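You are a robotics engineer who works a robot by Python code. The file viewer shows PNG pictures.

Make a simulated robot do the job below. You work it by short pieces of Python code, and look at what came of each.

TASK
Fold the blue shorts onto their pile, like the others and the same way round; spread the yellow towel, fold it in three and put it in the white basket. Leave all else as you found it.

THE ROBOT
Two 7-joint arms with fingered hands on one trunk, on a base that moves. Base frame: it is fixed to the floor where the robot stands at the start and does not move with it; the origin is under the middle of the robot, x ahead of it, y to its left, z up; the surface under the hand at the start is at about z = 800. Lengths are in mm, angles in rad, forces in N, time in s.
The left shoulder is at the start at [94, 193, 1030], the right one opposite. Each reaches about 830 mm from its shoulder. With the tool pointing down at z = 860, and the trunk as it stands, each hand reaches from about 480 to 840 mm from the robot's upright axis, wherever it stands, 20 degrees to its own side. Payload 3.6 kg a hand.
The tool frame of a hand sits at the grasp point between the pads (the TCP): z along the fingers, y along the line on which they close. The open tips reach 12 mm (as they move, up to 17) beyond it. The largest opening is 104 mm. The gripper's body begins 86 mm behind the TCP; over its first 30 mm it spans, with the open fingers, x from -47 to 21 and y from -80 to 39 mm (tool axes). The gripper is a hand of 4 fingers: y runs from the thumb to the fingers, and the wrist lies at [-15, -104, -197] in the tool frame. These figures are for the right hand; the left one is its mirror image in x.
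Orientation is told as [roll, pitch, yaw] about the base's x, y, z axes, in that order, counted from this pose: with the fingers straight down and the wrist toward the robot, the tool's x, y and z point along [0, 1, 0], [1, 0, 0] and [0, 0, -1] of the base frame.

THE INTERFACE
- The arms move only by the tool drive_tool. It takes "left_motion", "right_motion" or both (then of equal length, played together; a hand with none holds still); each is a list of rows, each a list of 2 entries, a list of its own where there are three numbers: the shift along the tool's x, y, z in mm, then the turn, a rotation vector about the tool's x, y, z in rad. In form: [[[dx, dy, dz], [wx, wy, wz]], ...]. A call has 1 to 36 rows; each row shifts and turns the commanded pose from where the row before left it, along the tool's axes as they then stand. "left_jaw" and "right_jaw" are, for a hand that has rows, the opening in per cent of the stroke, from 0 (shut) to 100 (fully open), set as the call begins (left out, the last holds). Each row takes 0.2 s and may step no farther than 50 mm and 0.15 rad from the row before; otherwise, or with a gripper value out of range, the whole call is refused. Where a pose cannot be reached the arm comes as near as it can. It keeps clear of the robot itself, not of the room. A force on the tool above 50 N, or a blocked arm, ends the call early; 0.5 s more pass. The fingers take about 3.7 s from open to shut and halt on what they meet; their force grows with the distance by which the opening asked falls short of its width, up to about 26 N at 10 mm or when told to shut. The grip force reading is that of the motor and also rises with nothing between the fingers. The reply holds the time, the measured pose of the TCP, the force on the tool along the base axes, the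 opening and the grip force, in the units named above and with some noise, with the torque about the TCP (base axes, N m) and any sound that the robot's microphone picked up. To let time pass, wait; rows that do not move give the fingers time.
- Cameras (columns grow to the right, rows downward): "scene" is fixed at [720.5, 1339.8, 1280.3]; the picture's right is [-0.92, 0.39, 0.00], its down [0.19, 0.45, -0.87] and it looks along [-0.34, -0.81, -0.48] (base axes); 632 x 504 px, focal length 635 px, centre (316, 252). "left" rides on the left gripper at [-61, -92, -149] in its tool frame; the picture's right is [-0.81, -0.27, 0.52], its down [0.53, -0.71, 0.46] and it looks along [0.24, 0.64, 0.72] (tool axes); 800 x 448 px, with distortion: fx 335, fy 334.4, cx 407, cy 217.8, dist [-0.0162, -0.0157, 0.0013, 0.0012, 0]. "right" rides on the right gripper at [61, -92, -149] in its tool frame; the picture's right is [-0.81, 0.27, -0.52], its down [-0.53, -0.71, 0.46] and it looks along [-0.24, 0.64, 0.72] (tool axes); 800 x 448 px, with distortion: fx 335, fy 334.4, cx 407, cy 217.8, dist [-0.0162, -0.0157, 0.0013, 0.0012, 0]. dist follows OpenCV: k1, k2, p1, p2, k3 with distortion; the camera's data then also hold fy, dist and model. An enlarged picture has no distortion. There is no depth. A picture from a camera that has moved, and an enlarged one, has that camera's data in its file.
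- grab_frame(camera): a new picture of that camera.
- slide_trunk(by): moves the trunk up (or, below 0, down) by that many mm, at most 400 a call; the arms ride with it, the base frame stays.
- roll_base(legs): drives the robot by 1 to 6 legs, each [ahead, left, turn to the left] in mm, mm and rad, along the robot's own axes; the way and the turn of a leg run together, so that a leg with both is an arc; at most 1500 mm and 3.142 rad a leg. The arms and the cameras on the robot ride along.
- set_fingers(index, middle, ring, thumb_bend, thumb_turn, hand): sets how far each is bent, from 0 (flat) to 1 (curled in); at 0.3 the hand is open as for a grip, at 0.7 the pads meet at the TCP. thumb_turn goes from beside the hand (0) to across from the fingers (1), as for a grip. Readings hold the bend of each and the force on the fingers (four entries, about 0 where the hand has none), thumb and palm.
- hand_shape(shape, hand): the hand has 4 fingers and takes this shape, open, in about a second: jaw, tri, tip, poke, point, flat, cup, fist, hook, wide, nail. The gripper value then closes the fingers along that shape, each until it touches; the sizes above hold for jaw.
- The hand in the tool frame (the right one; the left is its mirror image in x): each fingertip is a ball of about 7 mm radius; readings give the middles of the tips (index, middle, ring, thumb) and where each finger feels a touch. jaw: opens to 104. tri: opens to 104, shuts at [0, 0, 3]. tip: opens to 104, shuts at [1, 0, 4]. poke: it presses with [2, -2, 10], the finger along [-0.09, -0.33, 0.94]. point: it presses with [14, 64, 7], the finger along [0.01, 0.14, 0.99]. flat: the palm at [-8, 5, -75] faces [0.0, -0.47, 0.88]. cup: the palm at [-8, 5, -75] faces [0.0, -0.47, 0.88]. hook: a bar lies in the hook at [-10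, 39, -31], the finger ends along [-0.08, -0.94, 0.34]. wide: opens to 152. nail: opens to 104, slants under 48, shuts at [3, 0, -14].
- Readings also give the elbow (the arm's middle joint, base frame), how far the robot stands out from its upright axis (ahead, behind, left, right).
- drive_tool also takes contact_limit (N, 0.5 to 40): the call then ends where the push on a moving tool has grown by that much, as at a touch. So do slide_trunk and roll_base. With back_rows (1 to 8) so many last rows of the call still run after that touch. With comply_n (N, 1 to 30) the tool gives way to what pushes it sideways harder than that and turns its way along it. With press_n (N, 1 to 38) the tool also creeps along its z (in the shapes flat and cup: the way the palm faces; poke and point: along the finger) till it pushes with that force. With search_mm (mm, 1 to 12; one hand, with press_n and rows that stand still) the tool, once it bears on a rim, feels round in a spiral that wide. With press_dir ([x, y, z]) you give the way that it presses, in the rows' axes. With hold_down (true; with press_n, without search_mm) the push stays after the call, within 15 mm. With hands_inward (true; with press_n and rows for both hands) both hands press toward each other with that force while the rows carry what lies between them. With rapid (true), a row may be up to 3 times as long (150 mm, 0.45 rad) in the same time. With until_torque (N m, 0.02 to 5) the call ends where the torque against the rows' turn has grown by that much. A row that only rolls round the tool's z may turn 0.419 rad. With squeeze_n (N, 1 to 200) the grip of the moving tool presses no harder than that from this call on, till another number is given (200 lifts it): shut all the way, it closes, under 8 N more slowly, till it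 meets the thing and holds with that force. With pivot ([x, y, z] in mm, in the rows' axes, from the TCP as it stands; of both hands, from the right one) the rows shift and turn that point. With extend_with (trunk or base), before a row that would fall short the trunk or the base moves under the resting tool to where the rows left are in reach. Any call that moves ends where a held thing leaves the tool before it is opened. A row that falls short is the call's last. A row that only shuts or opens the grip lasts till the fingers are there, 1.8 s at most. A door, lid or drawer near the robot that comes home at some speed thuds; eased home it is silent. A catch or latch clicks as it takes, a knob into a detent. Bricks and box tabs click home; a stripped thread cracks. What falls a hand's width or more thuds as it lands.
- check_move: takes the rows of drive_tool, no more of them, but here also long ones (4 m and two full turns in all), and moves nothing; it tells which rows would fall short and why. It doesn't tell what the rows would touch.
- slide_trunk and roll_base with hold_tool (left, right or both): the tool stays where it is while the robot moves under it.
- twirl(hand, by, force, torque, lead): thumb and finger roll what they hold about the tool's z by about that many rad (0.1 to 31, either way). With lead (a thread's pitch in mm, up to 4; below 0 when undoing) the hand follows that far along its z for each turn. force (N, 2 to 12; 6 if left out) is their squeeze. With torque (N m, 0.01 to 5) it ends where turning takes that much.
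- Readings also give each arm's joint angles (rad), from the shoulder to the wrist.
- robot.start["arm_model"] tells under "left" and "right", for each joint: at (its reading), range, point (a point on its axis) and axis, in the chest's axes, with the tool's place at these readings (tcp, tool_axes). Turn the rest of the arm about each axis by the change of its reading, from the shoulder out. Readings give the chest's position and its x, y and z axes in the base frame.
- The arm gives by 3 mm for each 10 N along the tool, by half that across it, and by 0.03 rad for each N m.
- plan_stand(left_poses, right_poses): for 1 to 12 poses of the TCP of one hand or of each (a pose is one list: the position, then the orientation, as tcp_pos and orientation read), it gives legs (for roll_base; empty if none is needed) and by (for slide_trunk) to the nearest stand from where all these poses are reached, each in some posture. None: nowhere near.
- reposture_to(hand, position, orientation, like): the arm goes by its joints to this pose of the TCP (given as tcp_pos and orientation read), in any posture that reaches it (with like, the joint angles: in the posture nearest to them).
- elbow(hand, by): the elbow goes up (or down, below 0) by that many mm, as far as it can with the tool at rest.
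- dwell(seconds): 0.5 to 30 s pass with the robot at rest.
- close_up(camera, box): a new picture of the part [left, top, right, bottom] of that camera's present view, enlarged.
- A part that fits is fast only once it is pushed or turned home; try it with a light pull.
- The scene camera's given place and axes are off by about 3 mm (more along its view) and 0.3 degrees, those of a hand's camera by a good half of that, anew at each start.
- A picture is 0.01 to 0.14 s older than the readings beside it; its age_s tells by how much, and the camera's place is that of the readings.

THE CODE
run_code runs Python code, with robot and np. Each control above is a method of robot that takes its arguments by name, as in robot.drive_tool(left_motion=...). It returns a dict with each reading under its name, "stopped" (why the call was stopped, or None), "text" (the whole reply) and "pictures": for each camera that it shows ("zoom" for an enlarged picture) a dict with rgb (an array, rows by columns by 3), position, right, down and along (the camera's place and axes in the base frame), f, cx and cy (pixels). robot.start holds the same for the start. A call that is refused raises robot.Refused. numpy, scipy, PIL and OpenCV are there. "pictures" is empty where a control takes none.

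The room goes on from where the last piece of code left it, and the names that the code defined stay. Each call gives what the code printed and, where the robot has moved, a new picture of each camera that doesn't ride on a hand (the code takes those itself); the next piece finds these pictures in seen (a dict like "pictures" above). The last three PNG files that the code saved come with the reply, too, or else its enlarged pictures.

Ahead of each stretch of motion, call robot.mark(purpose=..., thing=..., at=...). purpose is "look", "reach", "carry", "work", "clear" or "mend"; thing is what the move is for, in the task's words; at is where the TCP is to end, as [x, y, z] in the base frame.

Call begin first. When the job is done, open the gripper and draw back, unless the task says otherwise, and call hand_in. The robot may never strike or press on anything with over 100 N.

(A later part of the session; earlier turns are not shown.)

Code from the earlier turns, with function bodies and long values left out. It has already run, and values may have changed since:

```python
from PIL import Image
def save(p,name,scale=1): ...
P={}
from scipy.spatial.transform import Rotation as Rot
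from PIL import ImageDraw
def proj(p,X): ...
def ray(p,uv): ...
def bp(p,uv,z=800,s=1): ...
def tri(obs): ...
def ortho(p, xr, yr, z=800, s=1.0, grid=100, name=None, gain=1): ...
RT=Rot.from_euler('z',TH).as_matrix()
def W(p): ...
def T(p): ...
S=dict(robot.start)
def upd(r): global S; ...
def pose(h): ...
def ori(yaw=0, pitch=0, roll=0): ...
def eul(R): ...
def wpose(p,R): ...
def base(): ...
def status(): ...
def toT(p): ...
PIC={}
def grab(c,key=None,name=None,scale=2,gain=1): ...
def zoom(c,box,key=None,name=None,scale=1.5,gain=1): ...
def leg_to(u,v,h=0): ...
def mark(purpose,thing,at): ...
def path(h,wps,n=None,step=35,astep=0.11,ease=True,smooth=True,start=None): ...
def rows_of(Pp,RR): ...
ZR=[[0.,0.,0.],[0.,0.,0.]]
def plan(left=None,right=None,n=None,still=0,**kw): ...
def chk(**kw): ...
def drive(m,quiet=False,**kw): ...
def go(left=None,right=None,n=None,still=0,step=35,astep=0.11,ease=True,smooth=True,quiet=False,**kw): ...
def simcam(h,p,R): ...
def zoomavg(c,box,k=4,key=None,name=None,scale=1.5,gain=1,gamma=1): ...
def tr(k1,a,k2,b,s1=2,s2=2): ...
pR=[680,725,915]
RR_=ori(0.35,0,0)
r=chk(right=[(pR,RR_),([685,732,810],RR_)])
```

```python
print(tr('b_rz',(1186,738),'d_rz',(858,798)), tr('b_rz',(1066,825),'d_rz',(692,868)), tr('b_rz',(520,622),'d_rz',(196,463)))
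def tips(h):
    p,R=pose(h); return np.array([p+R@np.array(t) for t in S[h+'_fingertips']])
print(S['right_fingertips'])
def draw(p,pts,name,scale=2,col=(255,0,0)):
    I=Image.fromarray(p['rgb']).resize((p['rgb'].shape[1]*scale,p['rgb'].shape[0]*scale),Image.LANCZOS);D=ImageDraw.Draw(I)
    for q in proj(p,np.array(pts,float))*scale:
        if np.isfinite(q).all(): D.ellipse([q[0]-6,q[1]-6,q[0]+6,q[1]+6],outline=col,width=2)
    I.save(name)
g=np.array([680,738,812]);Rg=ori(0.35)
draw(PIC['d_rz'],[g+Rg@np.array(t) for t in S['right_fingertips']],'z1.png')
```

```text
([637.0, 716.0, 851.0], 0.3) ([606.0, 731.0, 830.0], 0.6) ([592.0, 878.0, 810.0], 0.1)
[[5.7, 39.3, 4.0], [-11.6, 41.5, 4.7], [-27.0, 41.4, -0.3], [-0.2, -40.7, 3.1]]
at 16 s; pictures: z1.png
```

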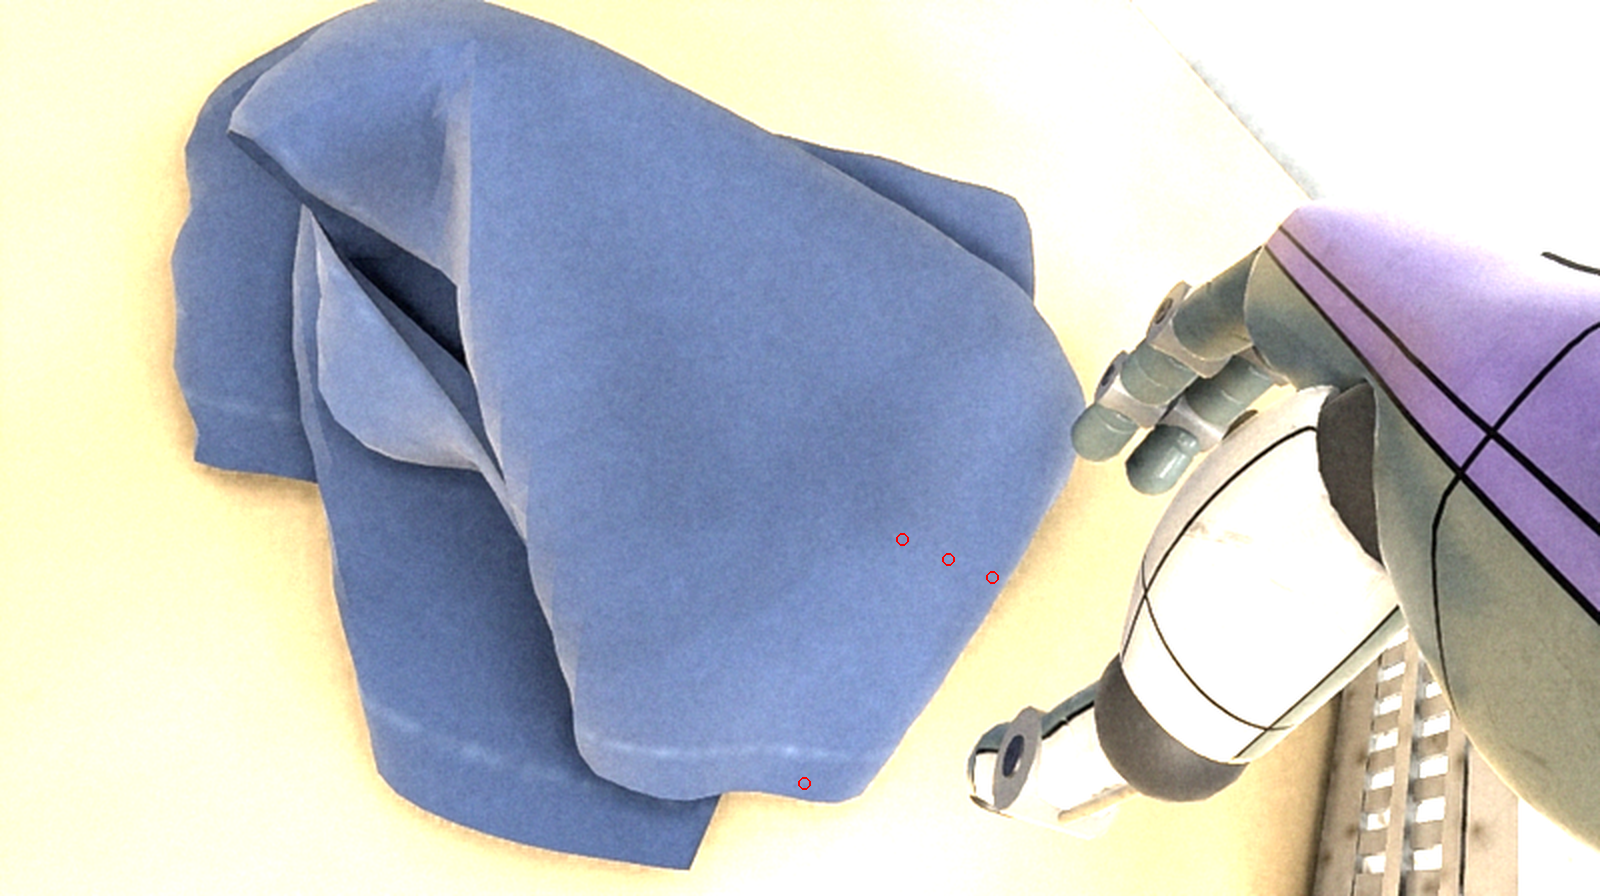

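```python
Rg=ori(0.35)
go(right=[([668,737,850],Rg)],quiet=True)
go(right=[([668,737,820],Rg)],step=8,contact_limit=5,ease=False)
drive({'right_motion':[ZR]*13},right_jaw=0)
print(S['right_fingertips'])
grab('right','e_r','r.png',gain=2.5);grab('left','e_l','l.png',gain=2)
```

```text
t 18.3 stopped None base [-2.68120e+01  7.79453e+02  2.20000e-02] trunk [-258.0, 278.0]
left [ 698.1 1008.9  948.9] rpy [ 0.005 -0.1   -0.807] F [0.1 0.1 0. ] w 103.6 gf 0.0 ff [0.0, 0.0, 0.0, 0.0, 0.1, 0.0] elb [ 356. 1082. 1026.] q [ 2.1   0.38 -0.51  0.67  1.15 -1.5  -0.73]
right [668.1 737.2 822.6] rpy [-0.002 -0.004  0.352] F [-0.3 -0.4  3.1] w 66.6 gf 0.0 ff [0.0, 0.0, 0.0, 0.0, 0.0, 0.0] elb [ 367.  485. 1030.] q [ 2.21  0.45 -1.61  1.3  -1.93  0.99 -2.5 ]
t 24.1 stopped None base [-2.68120e+01  7.79453e+02  2.20000e-02] trunk [-258.0, 278.0]
left [ 698.1 1008.9  948.9] rpy [ 0.005 -0.1   -0.807] F [0.1 0.1 0. ] w 103.6 gf 0.1 ff [0.1, 0.0, 0.0, 0.1, 0.0, 0.0] elb [ 356. 1082. 1026.] q [ 2.1   0.38 -0.51  0.67  1.15 -1.5  -0.73]
right [667.5 736.  821.3] rpy [-0.002  0.     0.352] F [-0.1 -0.2  2. ] w 0.0 gf 26.6 ff [0.0, 0.0, 0.0, 0.0, 0.1, 0.0] elb [ 367.  485. 1029.] q [ 2.2   0.45 -1.61  1.3  -1.93  0.99 -2.5 ]
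[[5.8, 3.9, 3.8], [-12.6, 2.2, 4.4], [-25.9, -0.6, 1.2], [-0.2, -11.2, 3.3]]
at 24 s; pictures: scene, r.png, l.png
```

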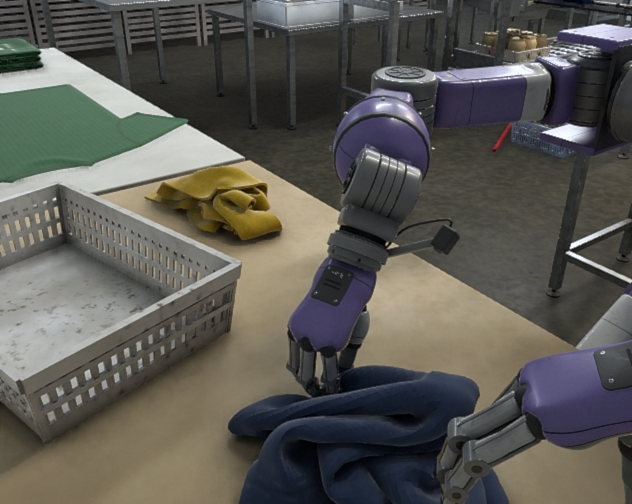

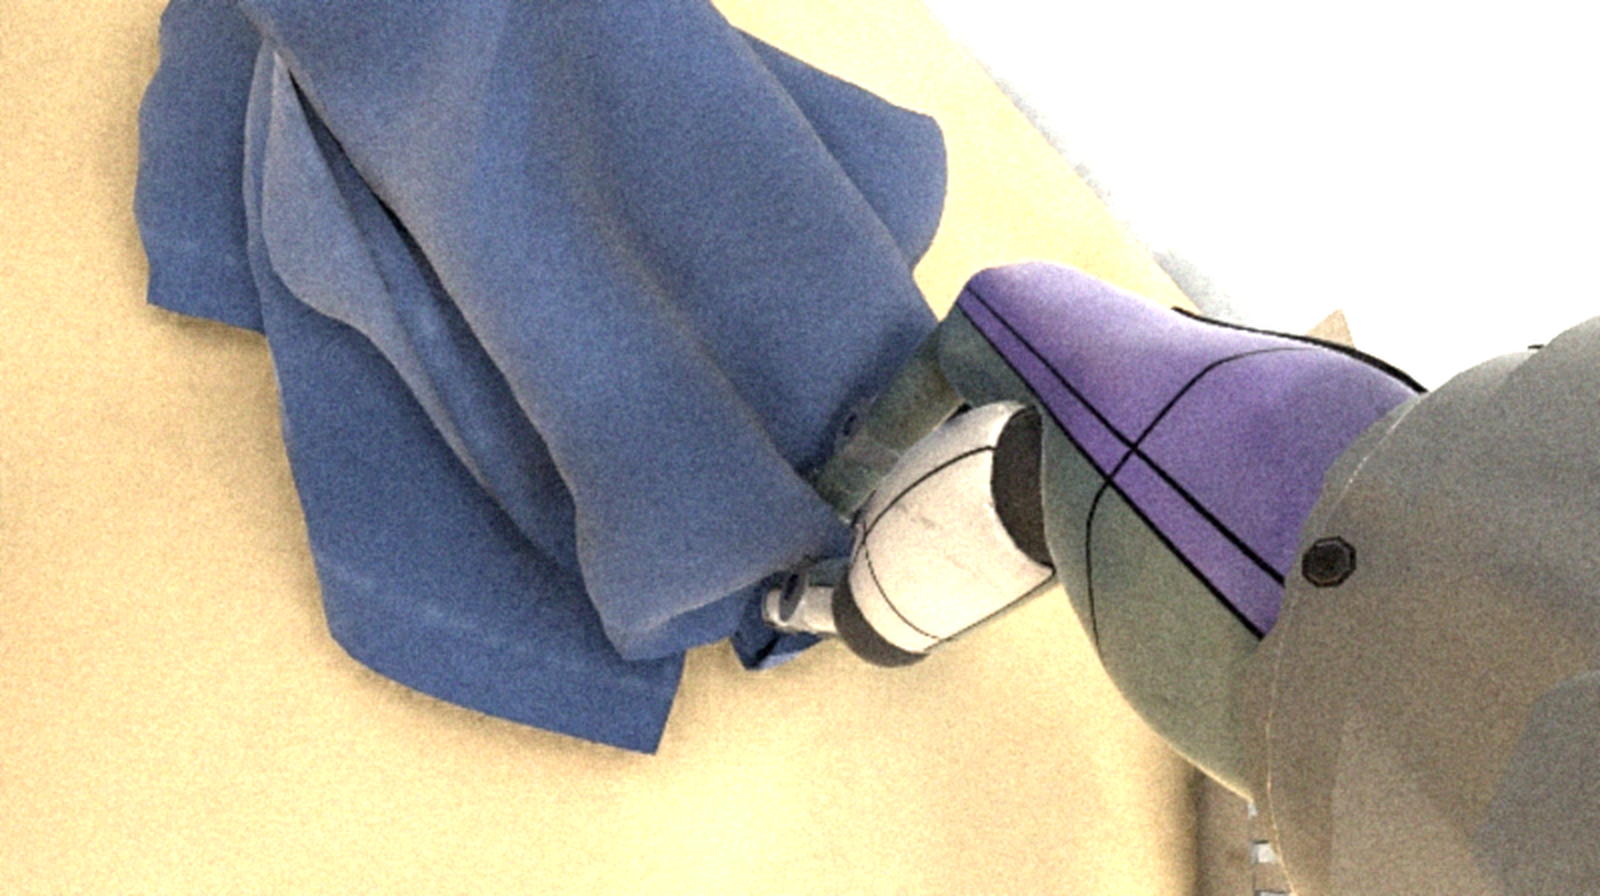

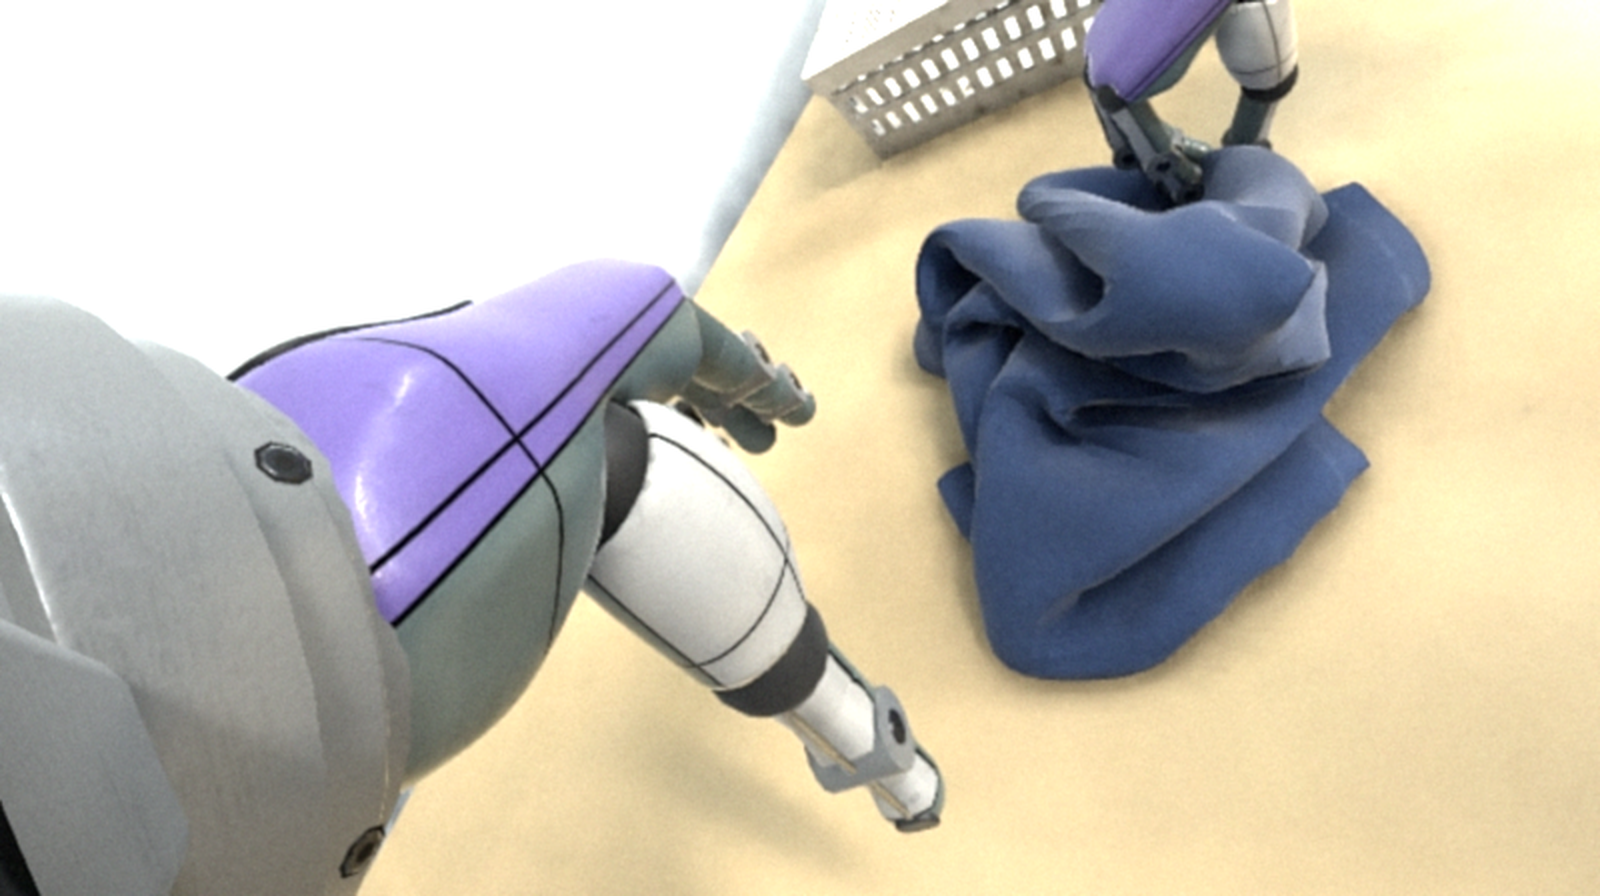

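```python
mark('work','blue shorts',[560,620,1000])
go(right=[([660,730,880],Rg),([560,620,1000],ori(0.35))],step=25)
grab('right','f_r','r.png',gain=2.5);grab('left','f_l','l.png',gain=2)
```

```text
t 26.9 stopped None base [-2.68120e+01  7.79453e+02  2.20000e-02] trunk [-258.0, 278.0]
left [ 698.3 1008.8  948.8] rpy [ 0.005 -0.1   -0.807] F [0.1 0.1 0. ] w 103.6 gf 0.0 ff [0.1, 0.1, 0.1, 0.1, 0.0, 0.0] elb [ 356. 1082. 1026.] q [ 2.1   0.38 -0.51  0.67  1.15 -1.5  -0.73]
right [560.6 620.4 999.9] rpy [0.004 0.003 0.35 ] F [ 0.3  0.4 -1.1] w 0.0 gf 26.2 ff [0.0, 0.0, 0.1, 0.1, 0.0, 0.0] elb [ 286.  369. 1097.] q [ 2.49  0.88 -1.42  1.74 -1.66  1.36 -2.57]
at 28 s; pictures: scene, r.png, l.png
```

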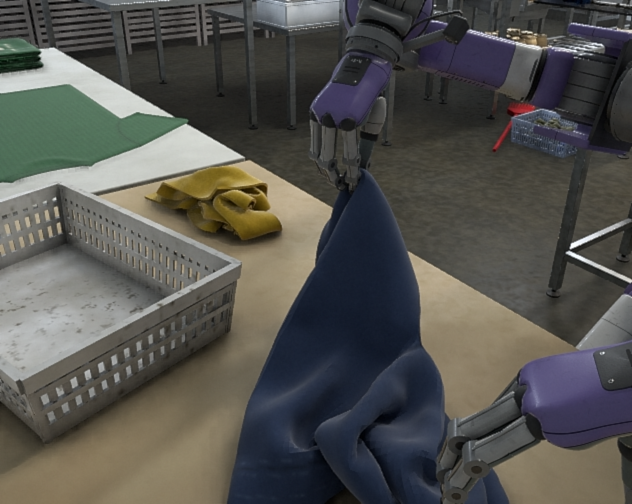

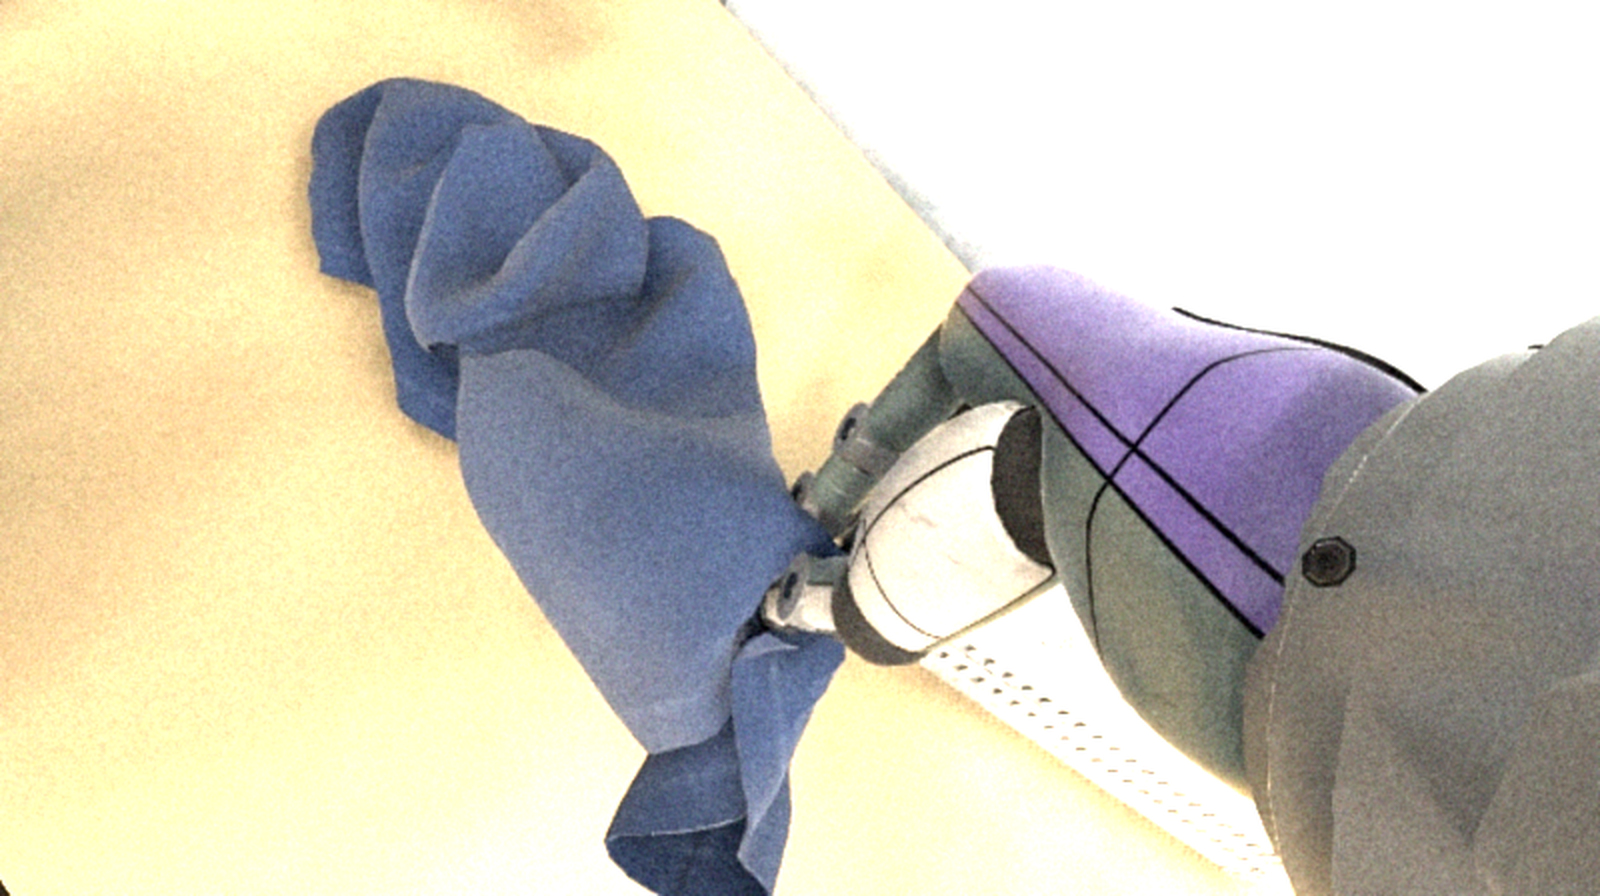

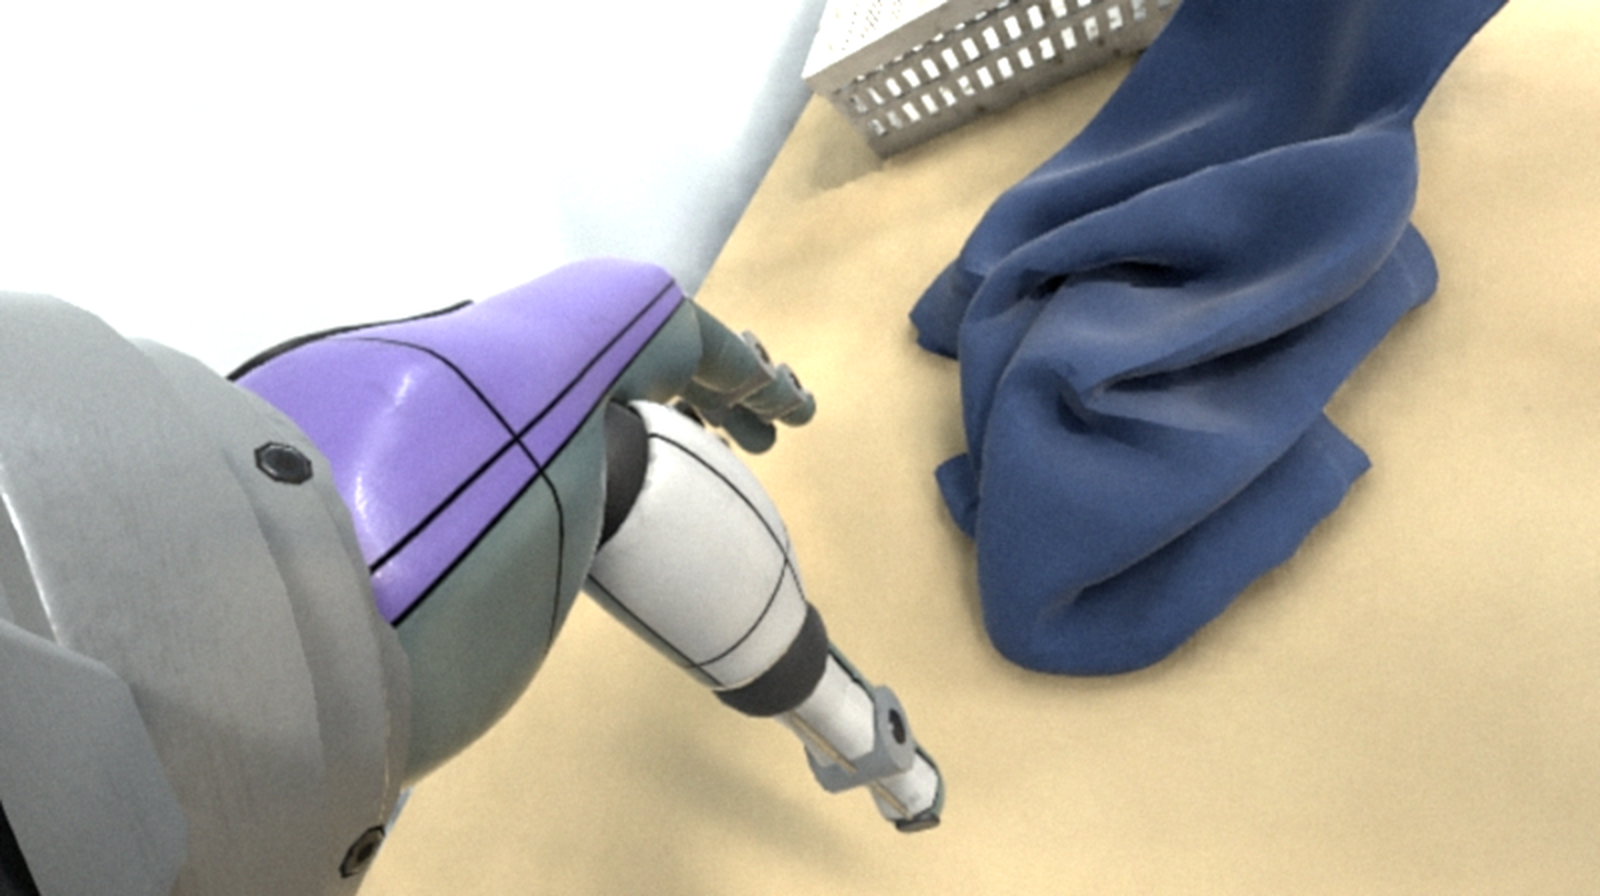

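```python
p=zoomavg('scene',[215,380,400,504],key='f_s',name='z1.png',scale=2,gain=2.5)
p=zoomavg('left',[440,100,560,280],key='f_lz',name='z2.png',scale=2,gain=3)
p=zoomavg('right',[280,280,440,448],key='f_rz',name='z3.png',scale=1.5,gain=3)
```

```text
at 28 s; pictures: z1.png, z2.png, z3.png
```

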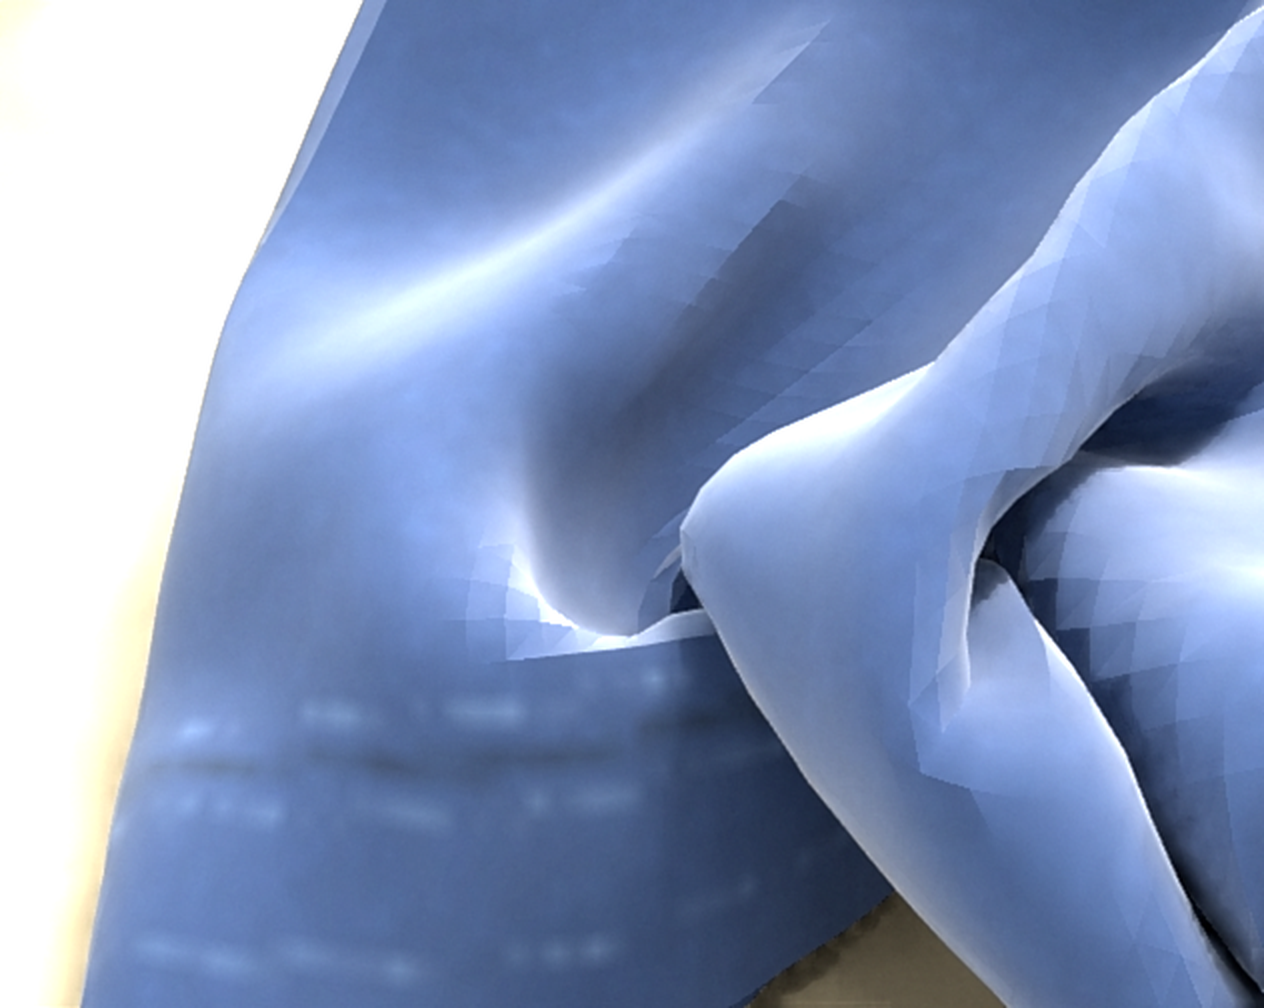

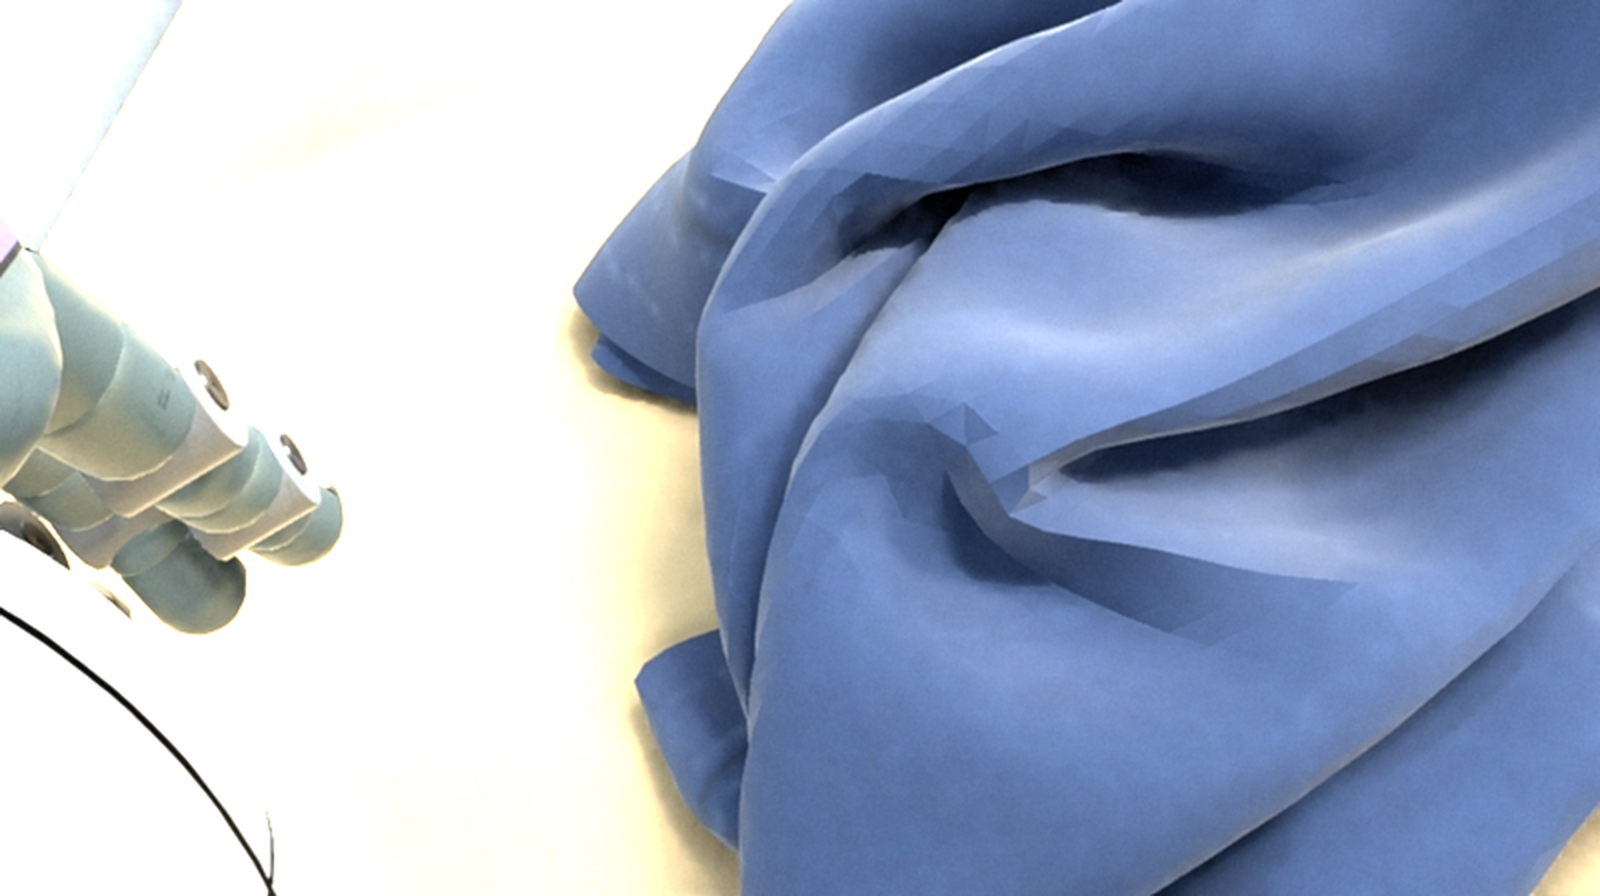

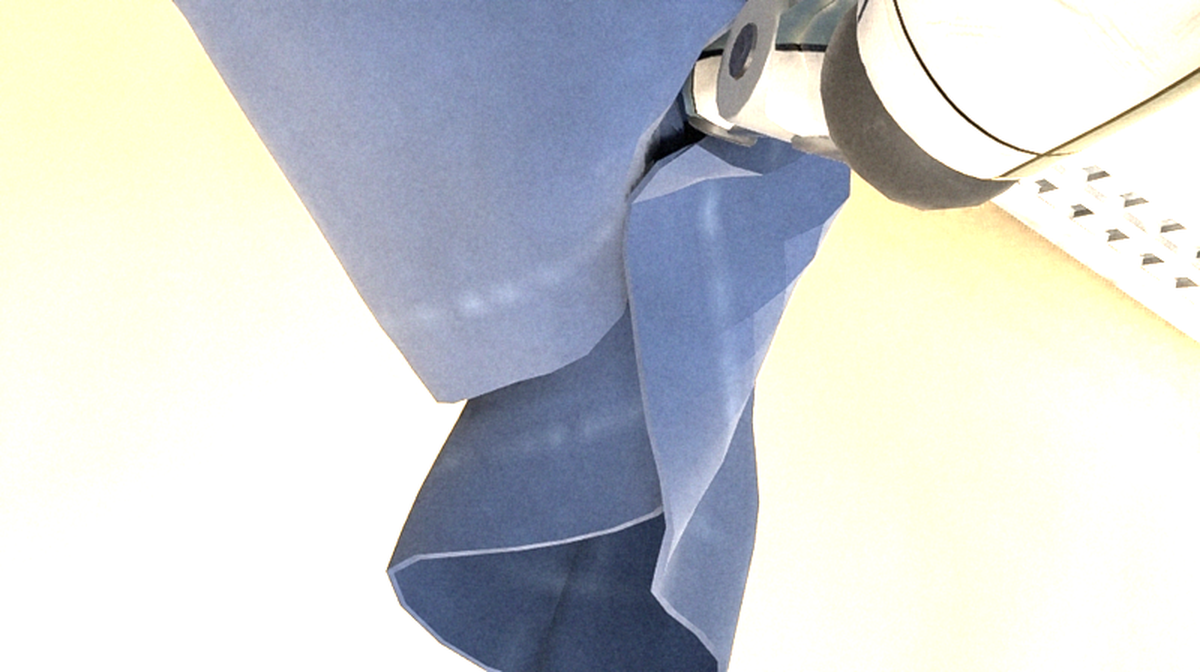

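```python
wp=[([500,585,900],ori(0.4)),([475,570,835],ori(0.4))]
r=chk(right=wp)
if 'every row' in r['text']:
    mark('work','blue shorts',wp[-1][0])
    go(right=wp,step=30)
    grab('left','g_l','l.png',gain=2)
```

```text
8 rows: every row is in reach
right fingertips at the last pose, as now bent (base frame): [[341.0, 666.0, 830.0], [351.0, 649.0, 830.0], [357.0, 637.0, 834.0], [332.0, 653.0, 832.0]]
t 30.0 stopped None base [-2.68120e+01  7.79453e+02  2.20000e-02] trunk [-258.0, 278.0]
left [ 698.2 1008.9  948.8] rpy [ 0.005 -0.1   -0.807] F [ 0.1  0.2 -0.1] w 103.6 gf 0.1 ff [0.0, 0.0, 0.0, 0.1, 0.0, 0.1] elb [ 356. 1082. 1025.] q [ 2.1   0.38 -0.51  0.67  1.15 -1.5  -0.73]
right [475.5 569.8 835.1] rpy [-0.002 -0.002  0.392] F [0.5 0.6 0.6] w 0.0 gf 26.3 ff [0.0, 0.0, 0.0, 0.1, 0.1, 0.1] elb [ 194.  298. 1032.] q [ 2.24  1.29 -1.6   2.22 -1.95  1.03 -2.48]
at 30 s; pictures: scene, l.png
```

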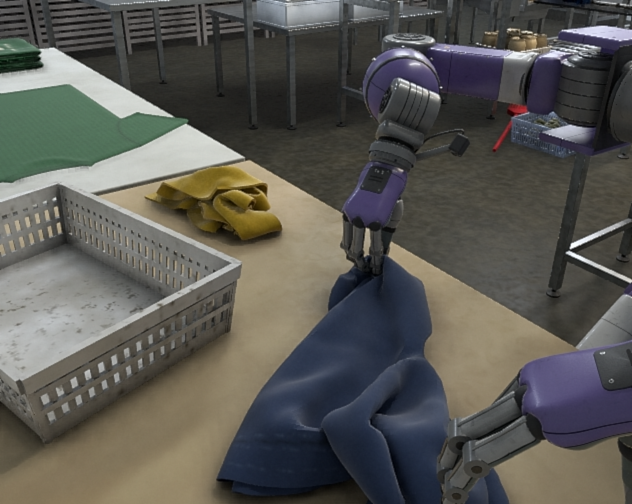

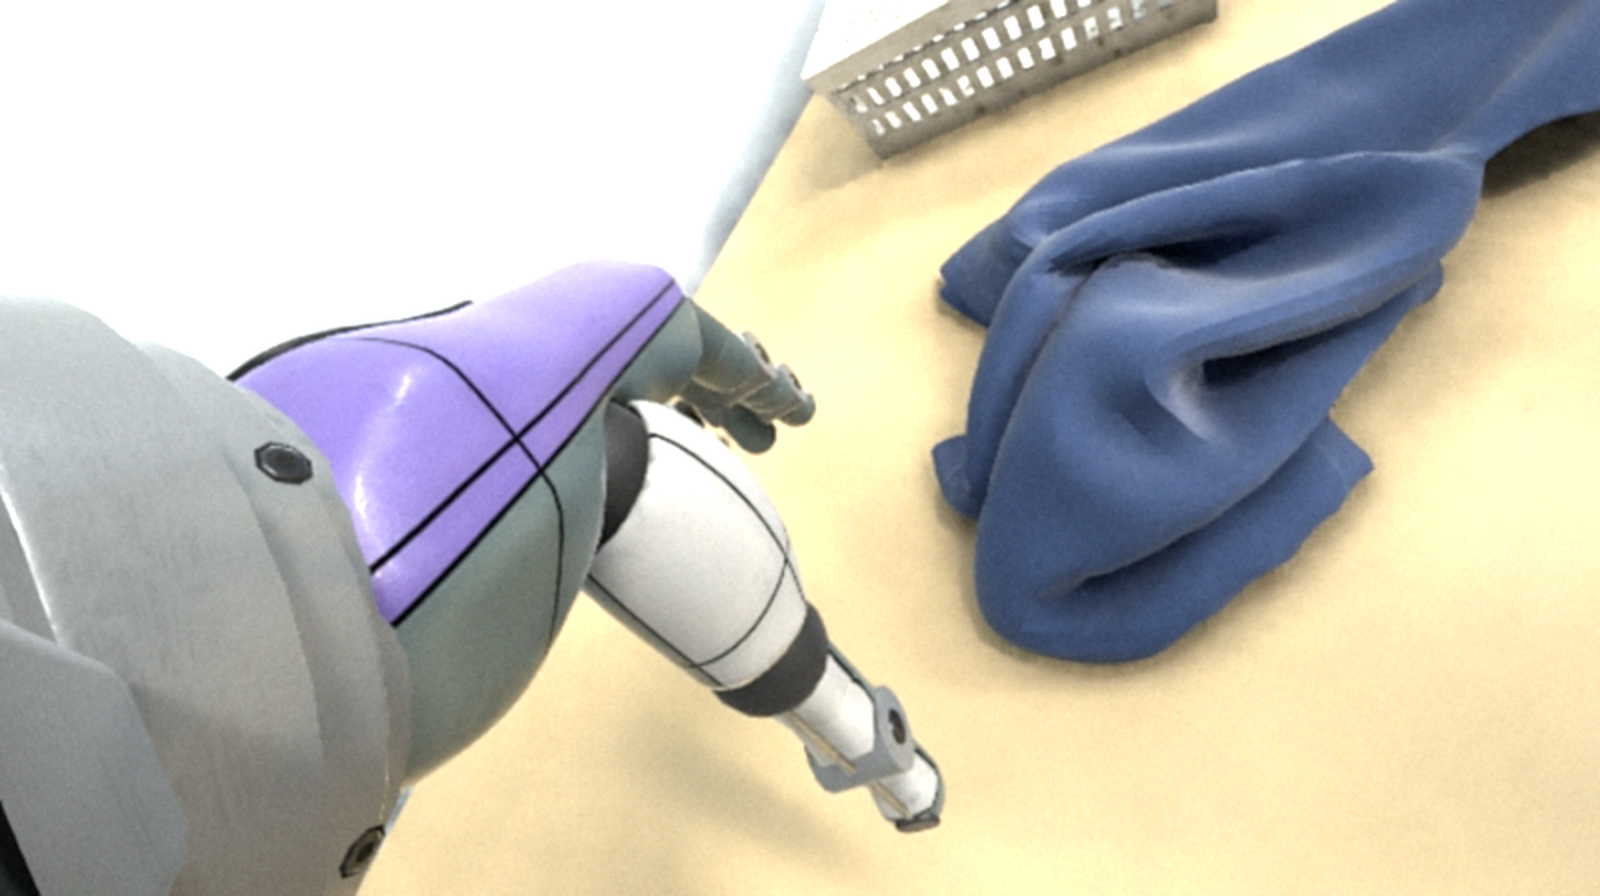

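```python
p=zoomavg('scene',[205,400,385,504],key='g_s',name='z1.png',scale=2,gain=2.5)
p=zoomavg('left',[455,200,520,275],key='g_lz',name='z2.png',scale=1.5,gain=3.2)
mark('clear','blue shorts',[500,580,920])
drive({'right_motion':[ZR]*3},right_jaw=50,quiet=True)
wp=[([485,570,900],ori(0.4)),([600,630,950],ori(0.4)),([750,700,940],ori(0.4,-0.05))]
r=chk(right=wp)
if 'every row' in r['text']:
    mark('reach','blue shorts',wp[-1][0])
    go(right=wp,right_jaw=60)
    grab('right','h_r','r.png',gain=2.5)
```

```text
13 rows: right hand would fall short: row 12, 13 (row 12: joint 7 at its end (1 is at the shoulder); short by 5.0 mm and 0.0 rad; another posture of the arm reaches the last pose; with extend_with the robot looks for a place from which the rows are in reach)
right fingertips at the last pose, as now bent (base frame): [[604.0, 870.0, 937.0], [614.0, 856.0, 937.0], [623.0, 843.0, 940.0], [553.0, 826.0, 935.0]]
at 32 s; pictures: scene, z1.png, z2.png
```

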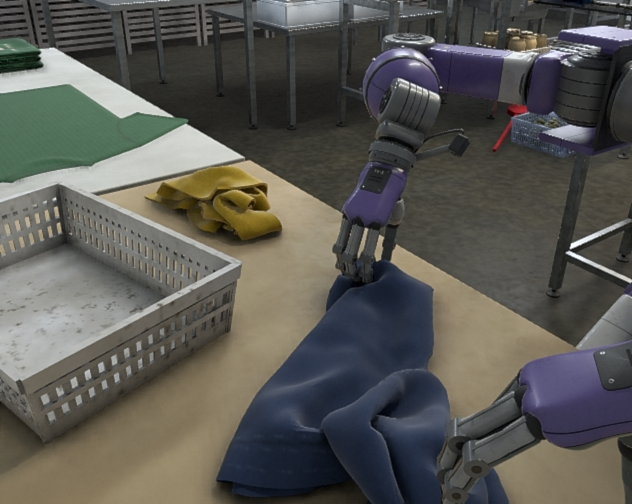

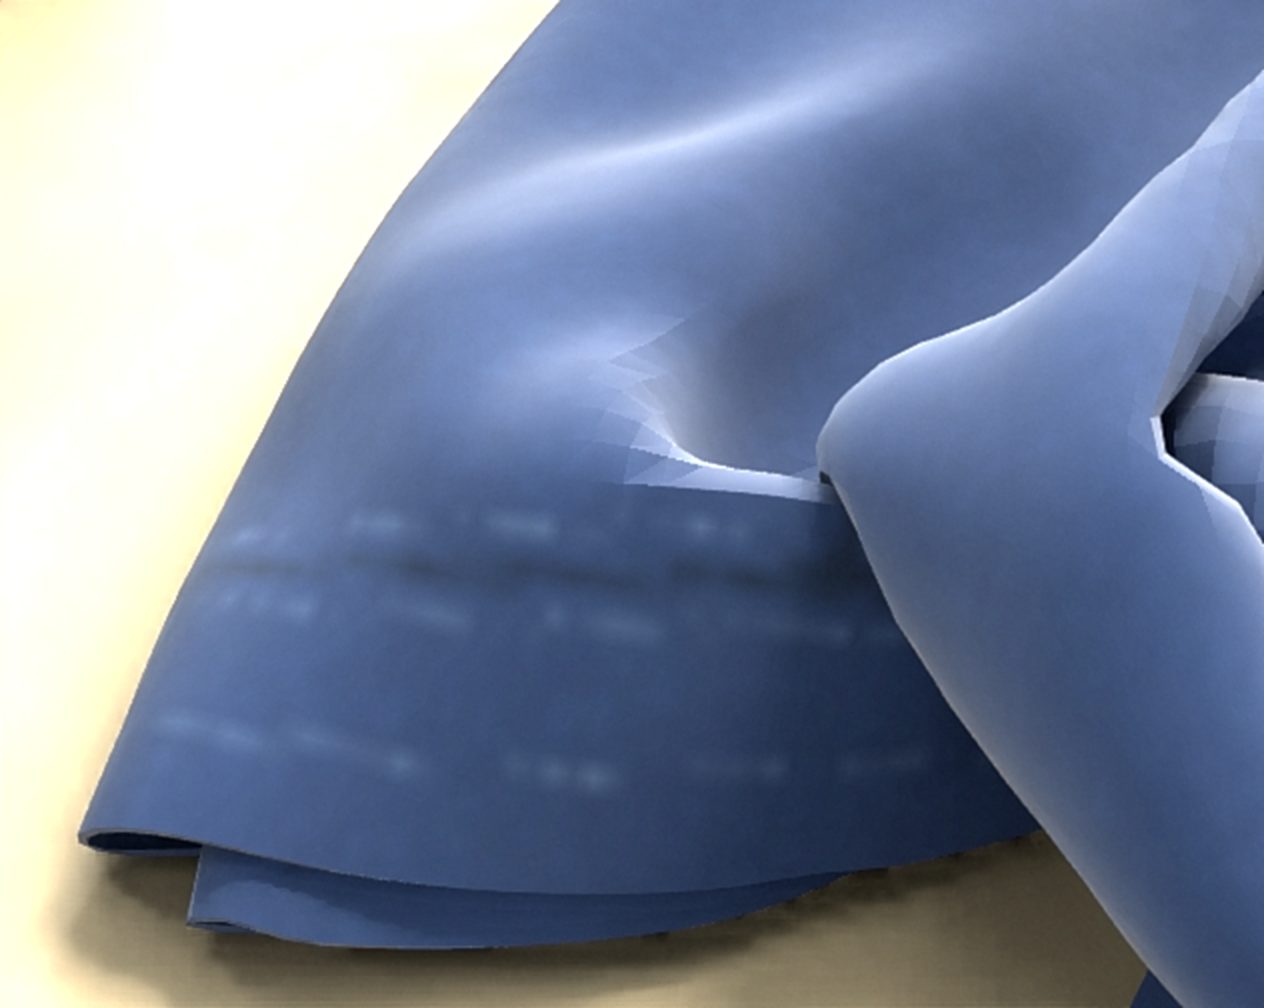

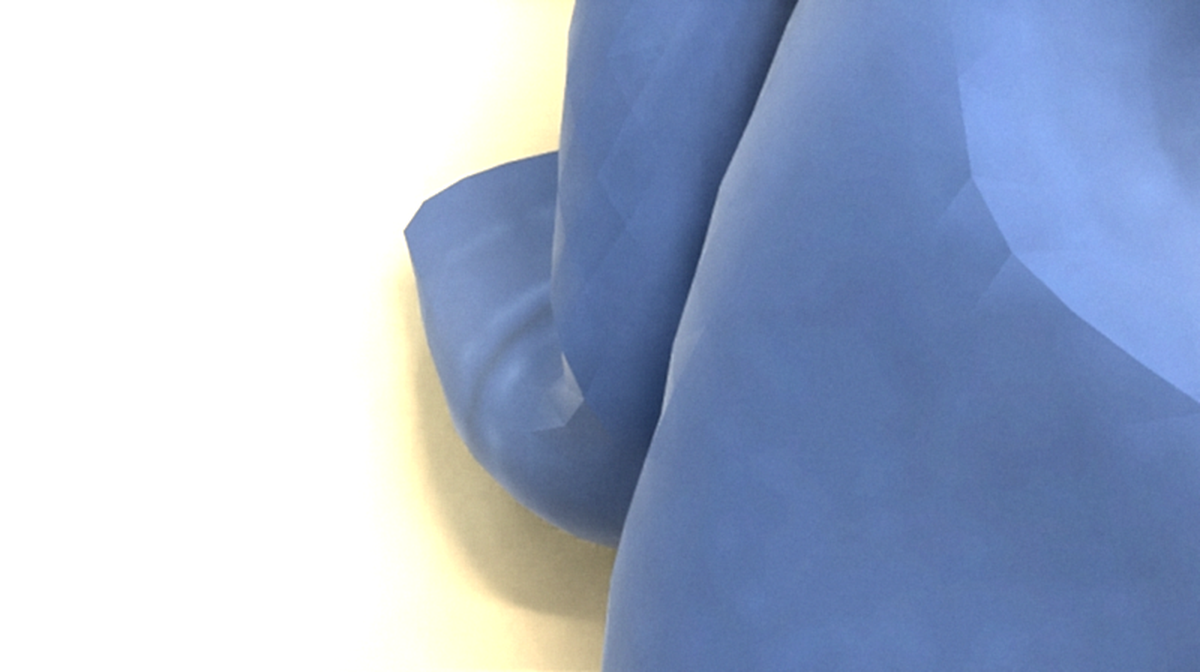

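```python
AM=robot.start['arm_model']
from scipy.optimize import least_squares
def chest():
    return T(S['chest position']), RT.T@np.array(S['chest axes']).T
def fk(h,q,ch=None,full=False):
    m=AM[h]; c,C=ch or chest()
    R=np.eye(3);t=np.zeros(3);pts=[]
    for i in range(7):
        a=np.array(m['axis'][i]);a/=np.linalg.norm(a);p=np.array(m['point'][i])
        pts.append(c+C@(R@p+t))
        Ri=Rot.from_rotvec(a*(q[i]-m['at'][i])).as_matrix()
        t=R@(p-Ri@p)+t;R=R@Ri
    p=c+C@(R@np.array(m['tcp'])+t);Rt=C@R@np.array(m['tool_axes']).T
    return (p,Rt,np.array(pts)) if full else (p,Rt)
def ik(h,p,R,q0,ch=None,w=0.02):
    lo,hi=np.array(AM[h]['range']).T;q0=np.clip(q0,lo+0.02,hi-0.02)
    def f(q):
        pp,RR=fk(h,q,ch)
        return np.concatenate([(pp-p)/100,3*Rot.from_matrix(RR@R.T).as_rotvec(),w*(q-q0)])
    s=least_squares(f,q0,bounds=(lo+0.01,hi-0.01));e=f(s.x)
    return s.x,np.linalg.norm(e[:3])*100,np.linalg.norm(e[3:6])/3
for h in ('left','right'):
    print(fk(h,np.array(S[h+'_joint angles']))[0],pose(h)[0])
    print(np.round(fk(h,np.array(S[h+'_joint angles']),full=True)[2]))
q=np.array(S['right_joint angles']);q2=q.copy();q2[4]+=np.pi;q2[5]*=-1;q2[6]+=np.pi
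print(q2,fk('right',q2)[0])
for p,R in [([750,700,940],ori(0.4,-0.05)),([770,790,815],ori(0.4,-0.05)),([770,790,815],ori(0,-0.05)),([500,750,1300],ori(0,-0.5))]:
    for qq in (q,q2):
        s,e,a=ik('right',np.array(p),R,qq);print(p,np.round(s,2),round(e,1),round(a,3))
pp=PIC['g_s']
for uv in [(82,838),(190,920)]:
    for z in (800,815): print(bp(pp,uv,z,2))
print(tr('g_s',(82,838),'g_l',(940,272)),tr('g_s',(190,920),'g_l',(940,293)))
```

```text
[ 698.19062117 1009.09493337  948.88665409] [ 698.19984498 1008.93879719  948.8       ]
[[  64.  904. 1030.]
 [  63.  972. 1030.]
 [ 148. 1009. 1021.]
 [ 356. 1082. 1025.]
 [ 448. 1102. 1046.]
 [ 623. 1108. 1135.]
 [ 649. 1081. 1094.]]
[475.72700661 569.99446027 835.32003784] [475.5266326  569.78131918 834.9       ]
[[  70.  655. 1030.]
 [  71.  587. 1030.]
 [ 100.  498. 1030.]
 [ 194.  299. 1032.]
 [ 271.  357. 1033.]
 [ 384.  516. 1032.]
 [ 415.  529.  989.]]
[ 2.236       1.286      -1.595       2.215       1.19759265 -1.033
  0.66459265] [475.69232019 570.01552434 835.21663204]
[750, 700, 940] [ 2.39  0.29 -1.6   0.77 -1.57  1.01 -2.99] 8.3 0.028
[750, 700, 940] [ 2.33  0.21 -1.4   0.6   1.47 -1.09  0.01] 0.2 0.0
[770, 790, 815] [ 2.19  0.   -1.69  0.47 -1.58  0.78 -2.99] 13.8 0.035
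[770, 790, 815] [ 2.15 -0.12 -1.39  0.2   1.42 -0.84 -0.07] 10.1 0.021
[770, 790, 815] [ 2.16 -0.19 -1.58  0.2  -1.92  0.89 -2.6 ] 8.3 0.017
[770, 790, 815] [ 2.16 -0.19 -1.57  0.2   1.21 -0.89  0.54] 8.3 0.017
[500, 750, 1300] [ 2.96  0.35 -1.18  1.47 -1.98  1.78 -2.13] 0.0 0.0
[500, 750, 1300] [ 2.96  0.35 -1.18  1.47  1.16 -1.78  1.01] 0.0 0.0
[823.71513075 755.08888197 800.        ]
[828.97271155 767.5237805  815.        ]
[818.4575126  775.53730695 800.        ]
[823.87929133 787.33359133 815.        ]
([827.0, 762.0, 808.0], 0.1) ([821.0, 780.0, 806.0], 0.5)
at 32 s; pictures: none, as the robot has not moved
```

```python
def bpy(p,uv,y,s=2):
    d=ray(p,(uv[0]/s,uv[1]/s));o=np.asarray(p['position']);return np.round(o+d*(y-o[1])/d[1])
for n,uv,y in [('hip',(924,362),150),('thigh top',(790,392),100),('thigh at edge',(730,452),100),('thigh r',(725,343),-80),('thigh r edge',(650,405),-80),('belly',(748,305),0),('belly2',(700,200),0),('chest',(660,130),0)]:
    print(n,bpy(P['scene'],uv,y))
print(robot.plan_stand(right_poses=[wpose([800,770,808],ori(0.3)),wpose([700,650,1000],ori(0))],left_poses=[wpose([770,920,808],ori(-0.3))])['text'])
print(robot.plan_stand(right_poses=[wpose([1000,770,808],ori(0.3))])['text'])
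```

```text
hip [-175.  150.  679.]
thigh top [-18. 100. 646.]
thigh at edge [ 61. 100. 579.]
thigh r [-20. -80. 644.]
thigh r edge [ 90. -80. 572.]
belly [ -9.   0. 726.]
belly2 [ 62.   0. 867.]
chest [115.   0. 953.]
legs: [[150.0, 0.0, 0.0]]
by: -100.0
legs: [[300.0, 75.0, 0.0], [0.0, 0.0, 0.262]]
by: 0.0
at 35 s; pictures: scene
```

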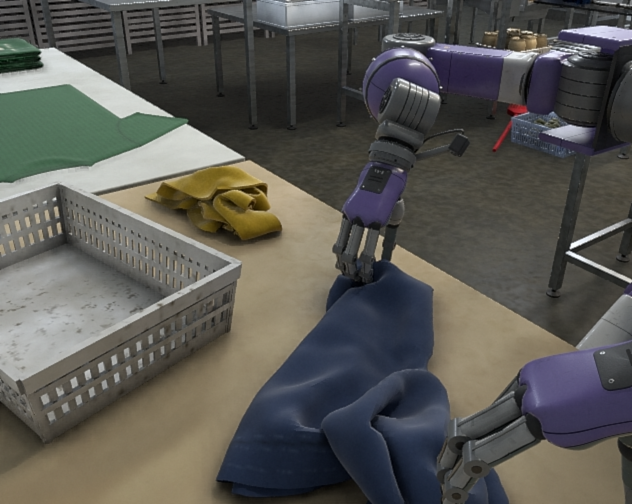

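```python
mark('reach','blue shorts',[760,700,940])
go(right=[([485,570,900],ori(0.4)),([560,620,945],ori(0.4)),([660,690,940],ori(0.3))],right_jaw=60,quiet=True)
r=upd(robot.roll_base(legs=[leg_to(73,800)]));status()
grab('right','h_r','r.png',gain=2.5);grab('left','h_l','l.png',gain=2)
```

```text
t 39.3 stopped None base [ 7.65370e+01  7.97218e+02 -1.00000e-03] trunk [-258.0, 278.0]
left [ 801.8 1011.9  949.4] rpy [ 0.005 -0.1   -0.83 ] F [-0.1  0.2  0.1] w 103.6 gf 0.0 ff [0.0, 0.1, 0.0, 0.0, 0.0, 0.0] elb [ 462. 1092. 1026.] q [ 2.1   0.38 -0.51  0.67  1.15 -1.5  -0.73]
right [755.2 694.9 940.2] rpy [0.002 0.    0.284] F [ 0.   0.1 -0.1] w 60.7 gf 0.0 ff [0.0, 0.1, 0.0, 0.0, 0.0, 0.0] elb [ 442.  468. 1083.] q [ 2.39  0.55 -1.52  1.33 -1.78  1.18 -2.59]
at 39 s; pictures: scene, r.png, l.png
```

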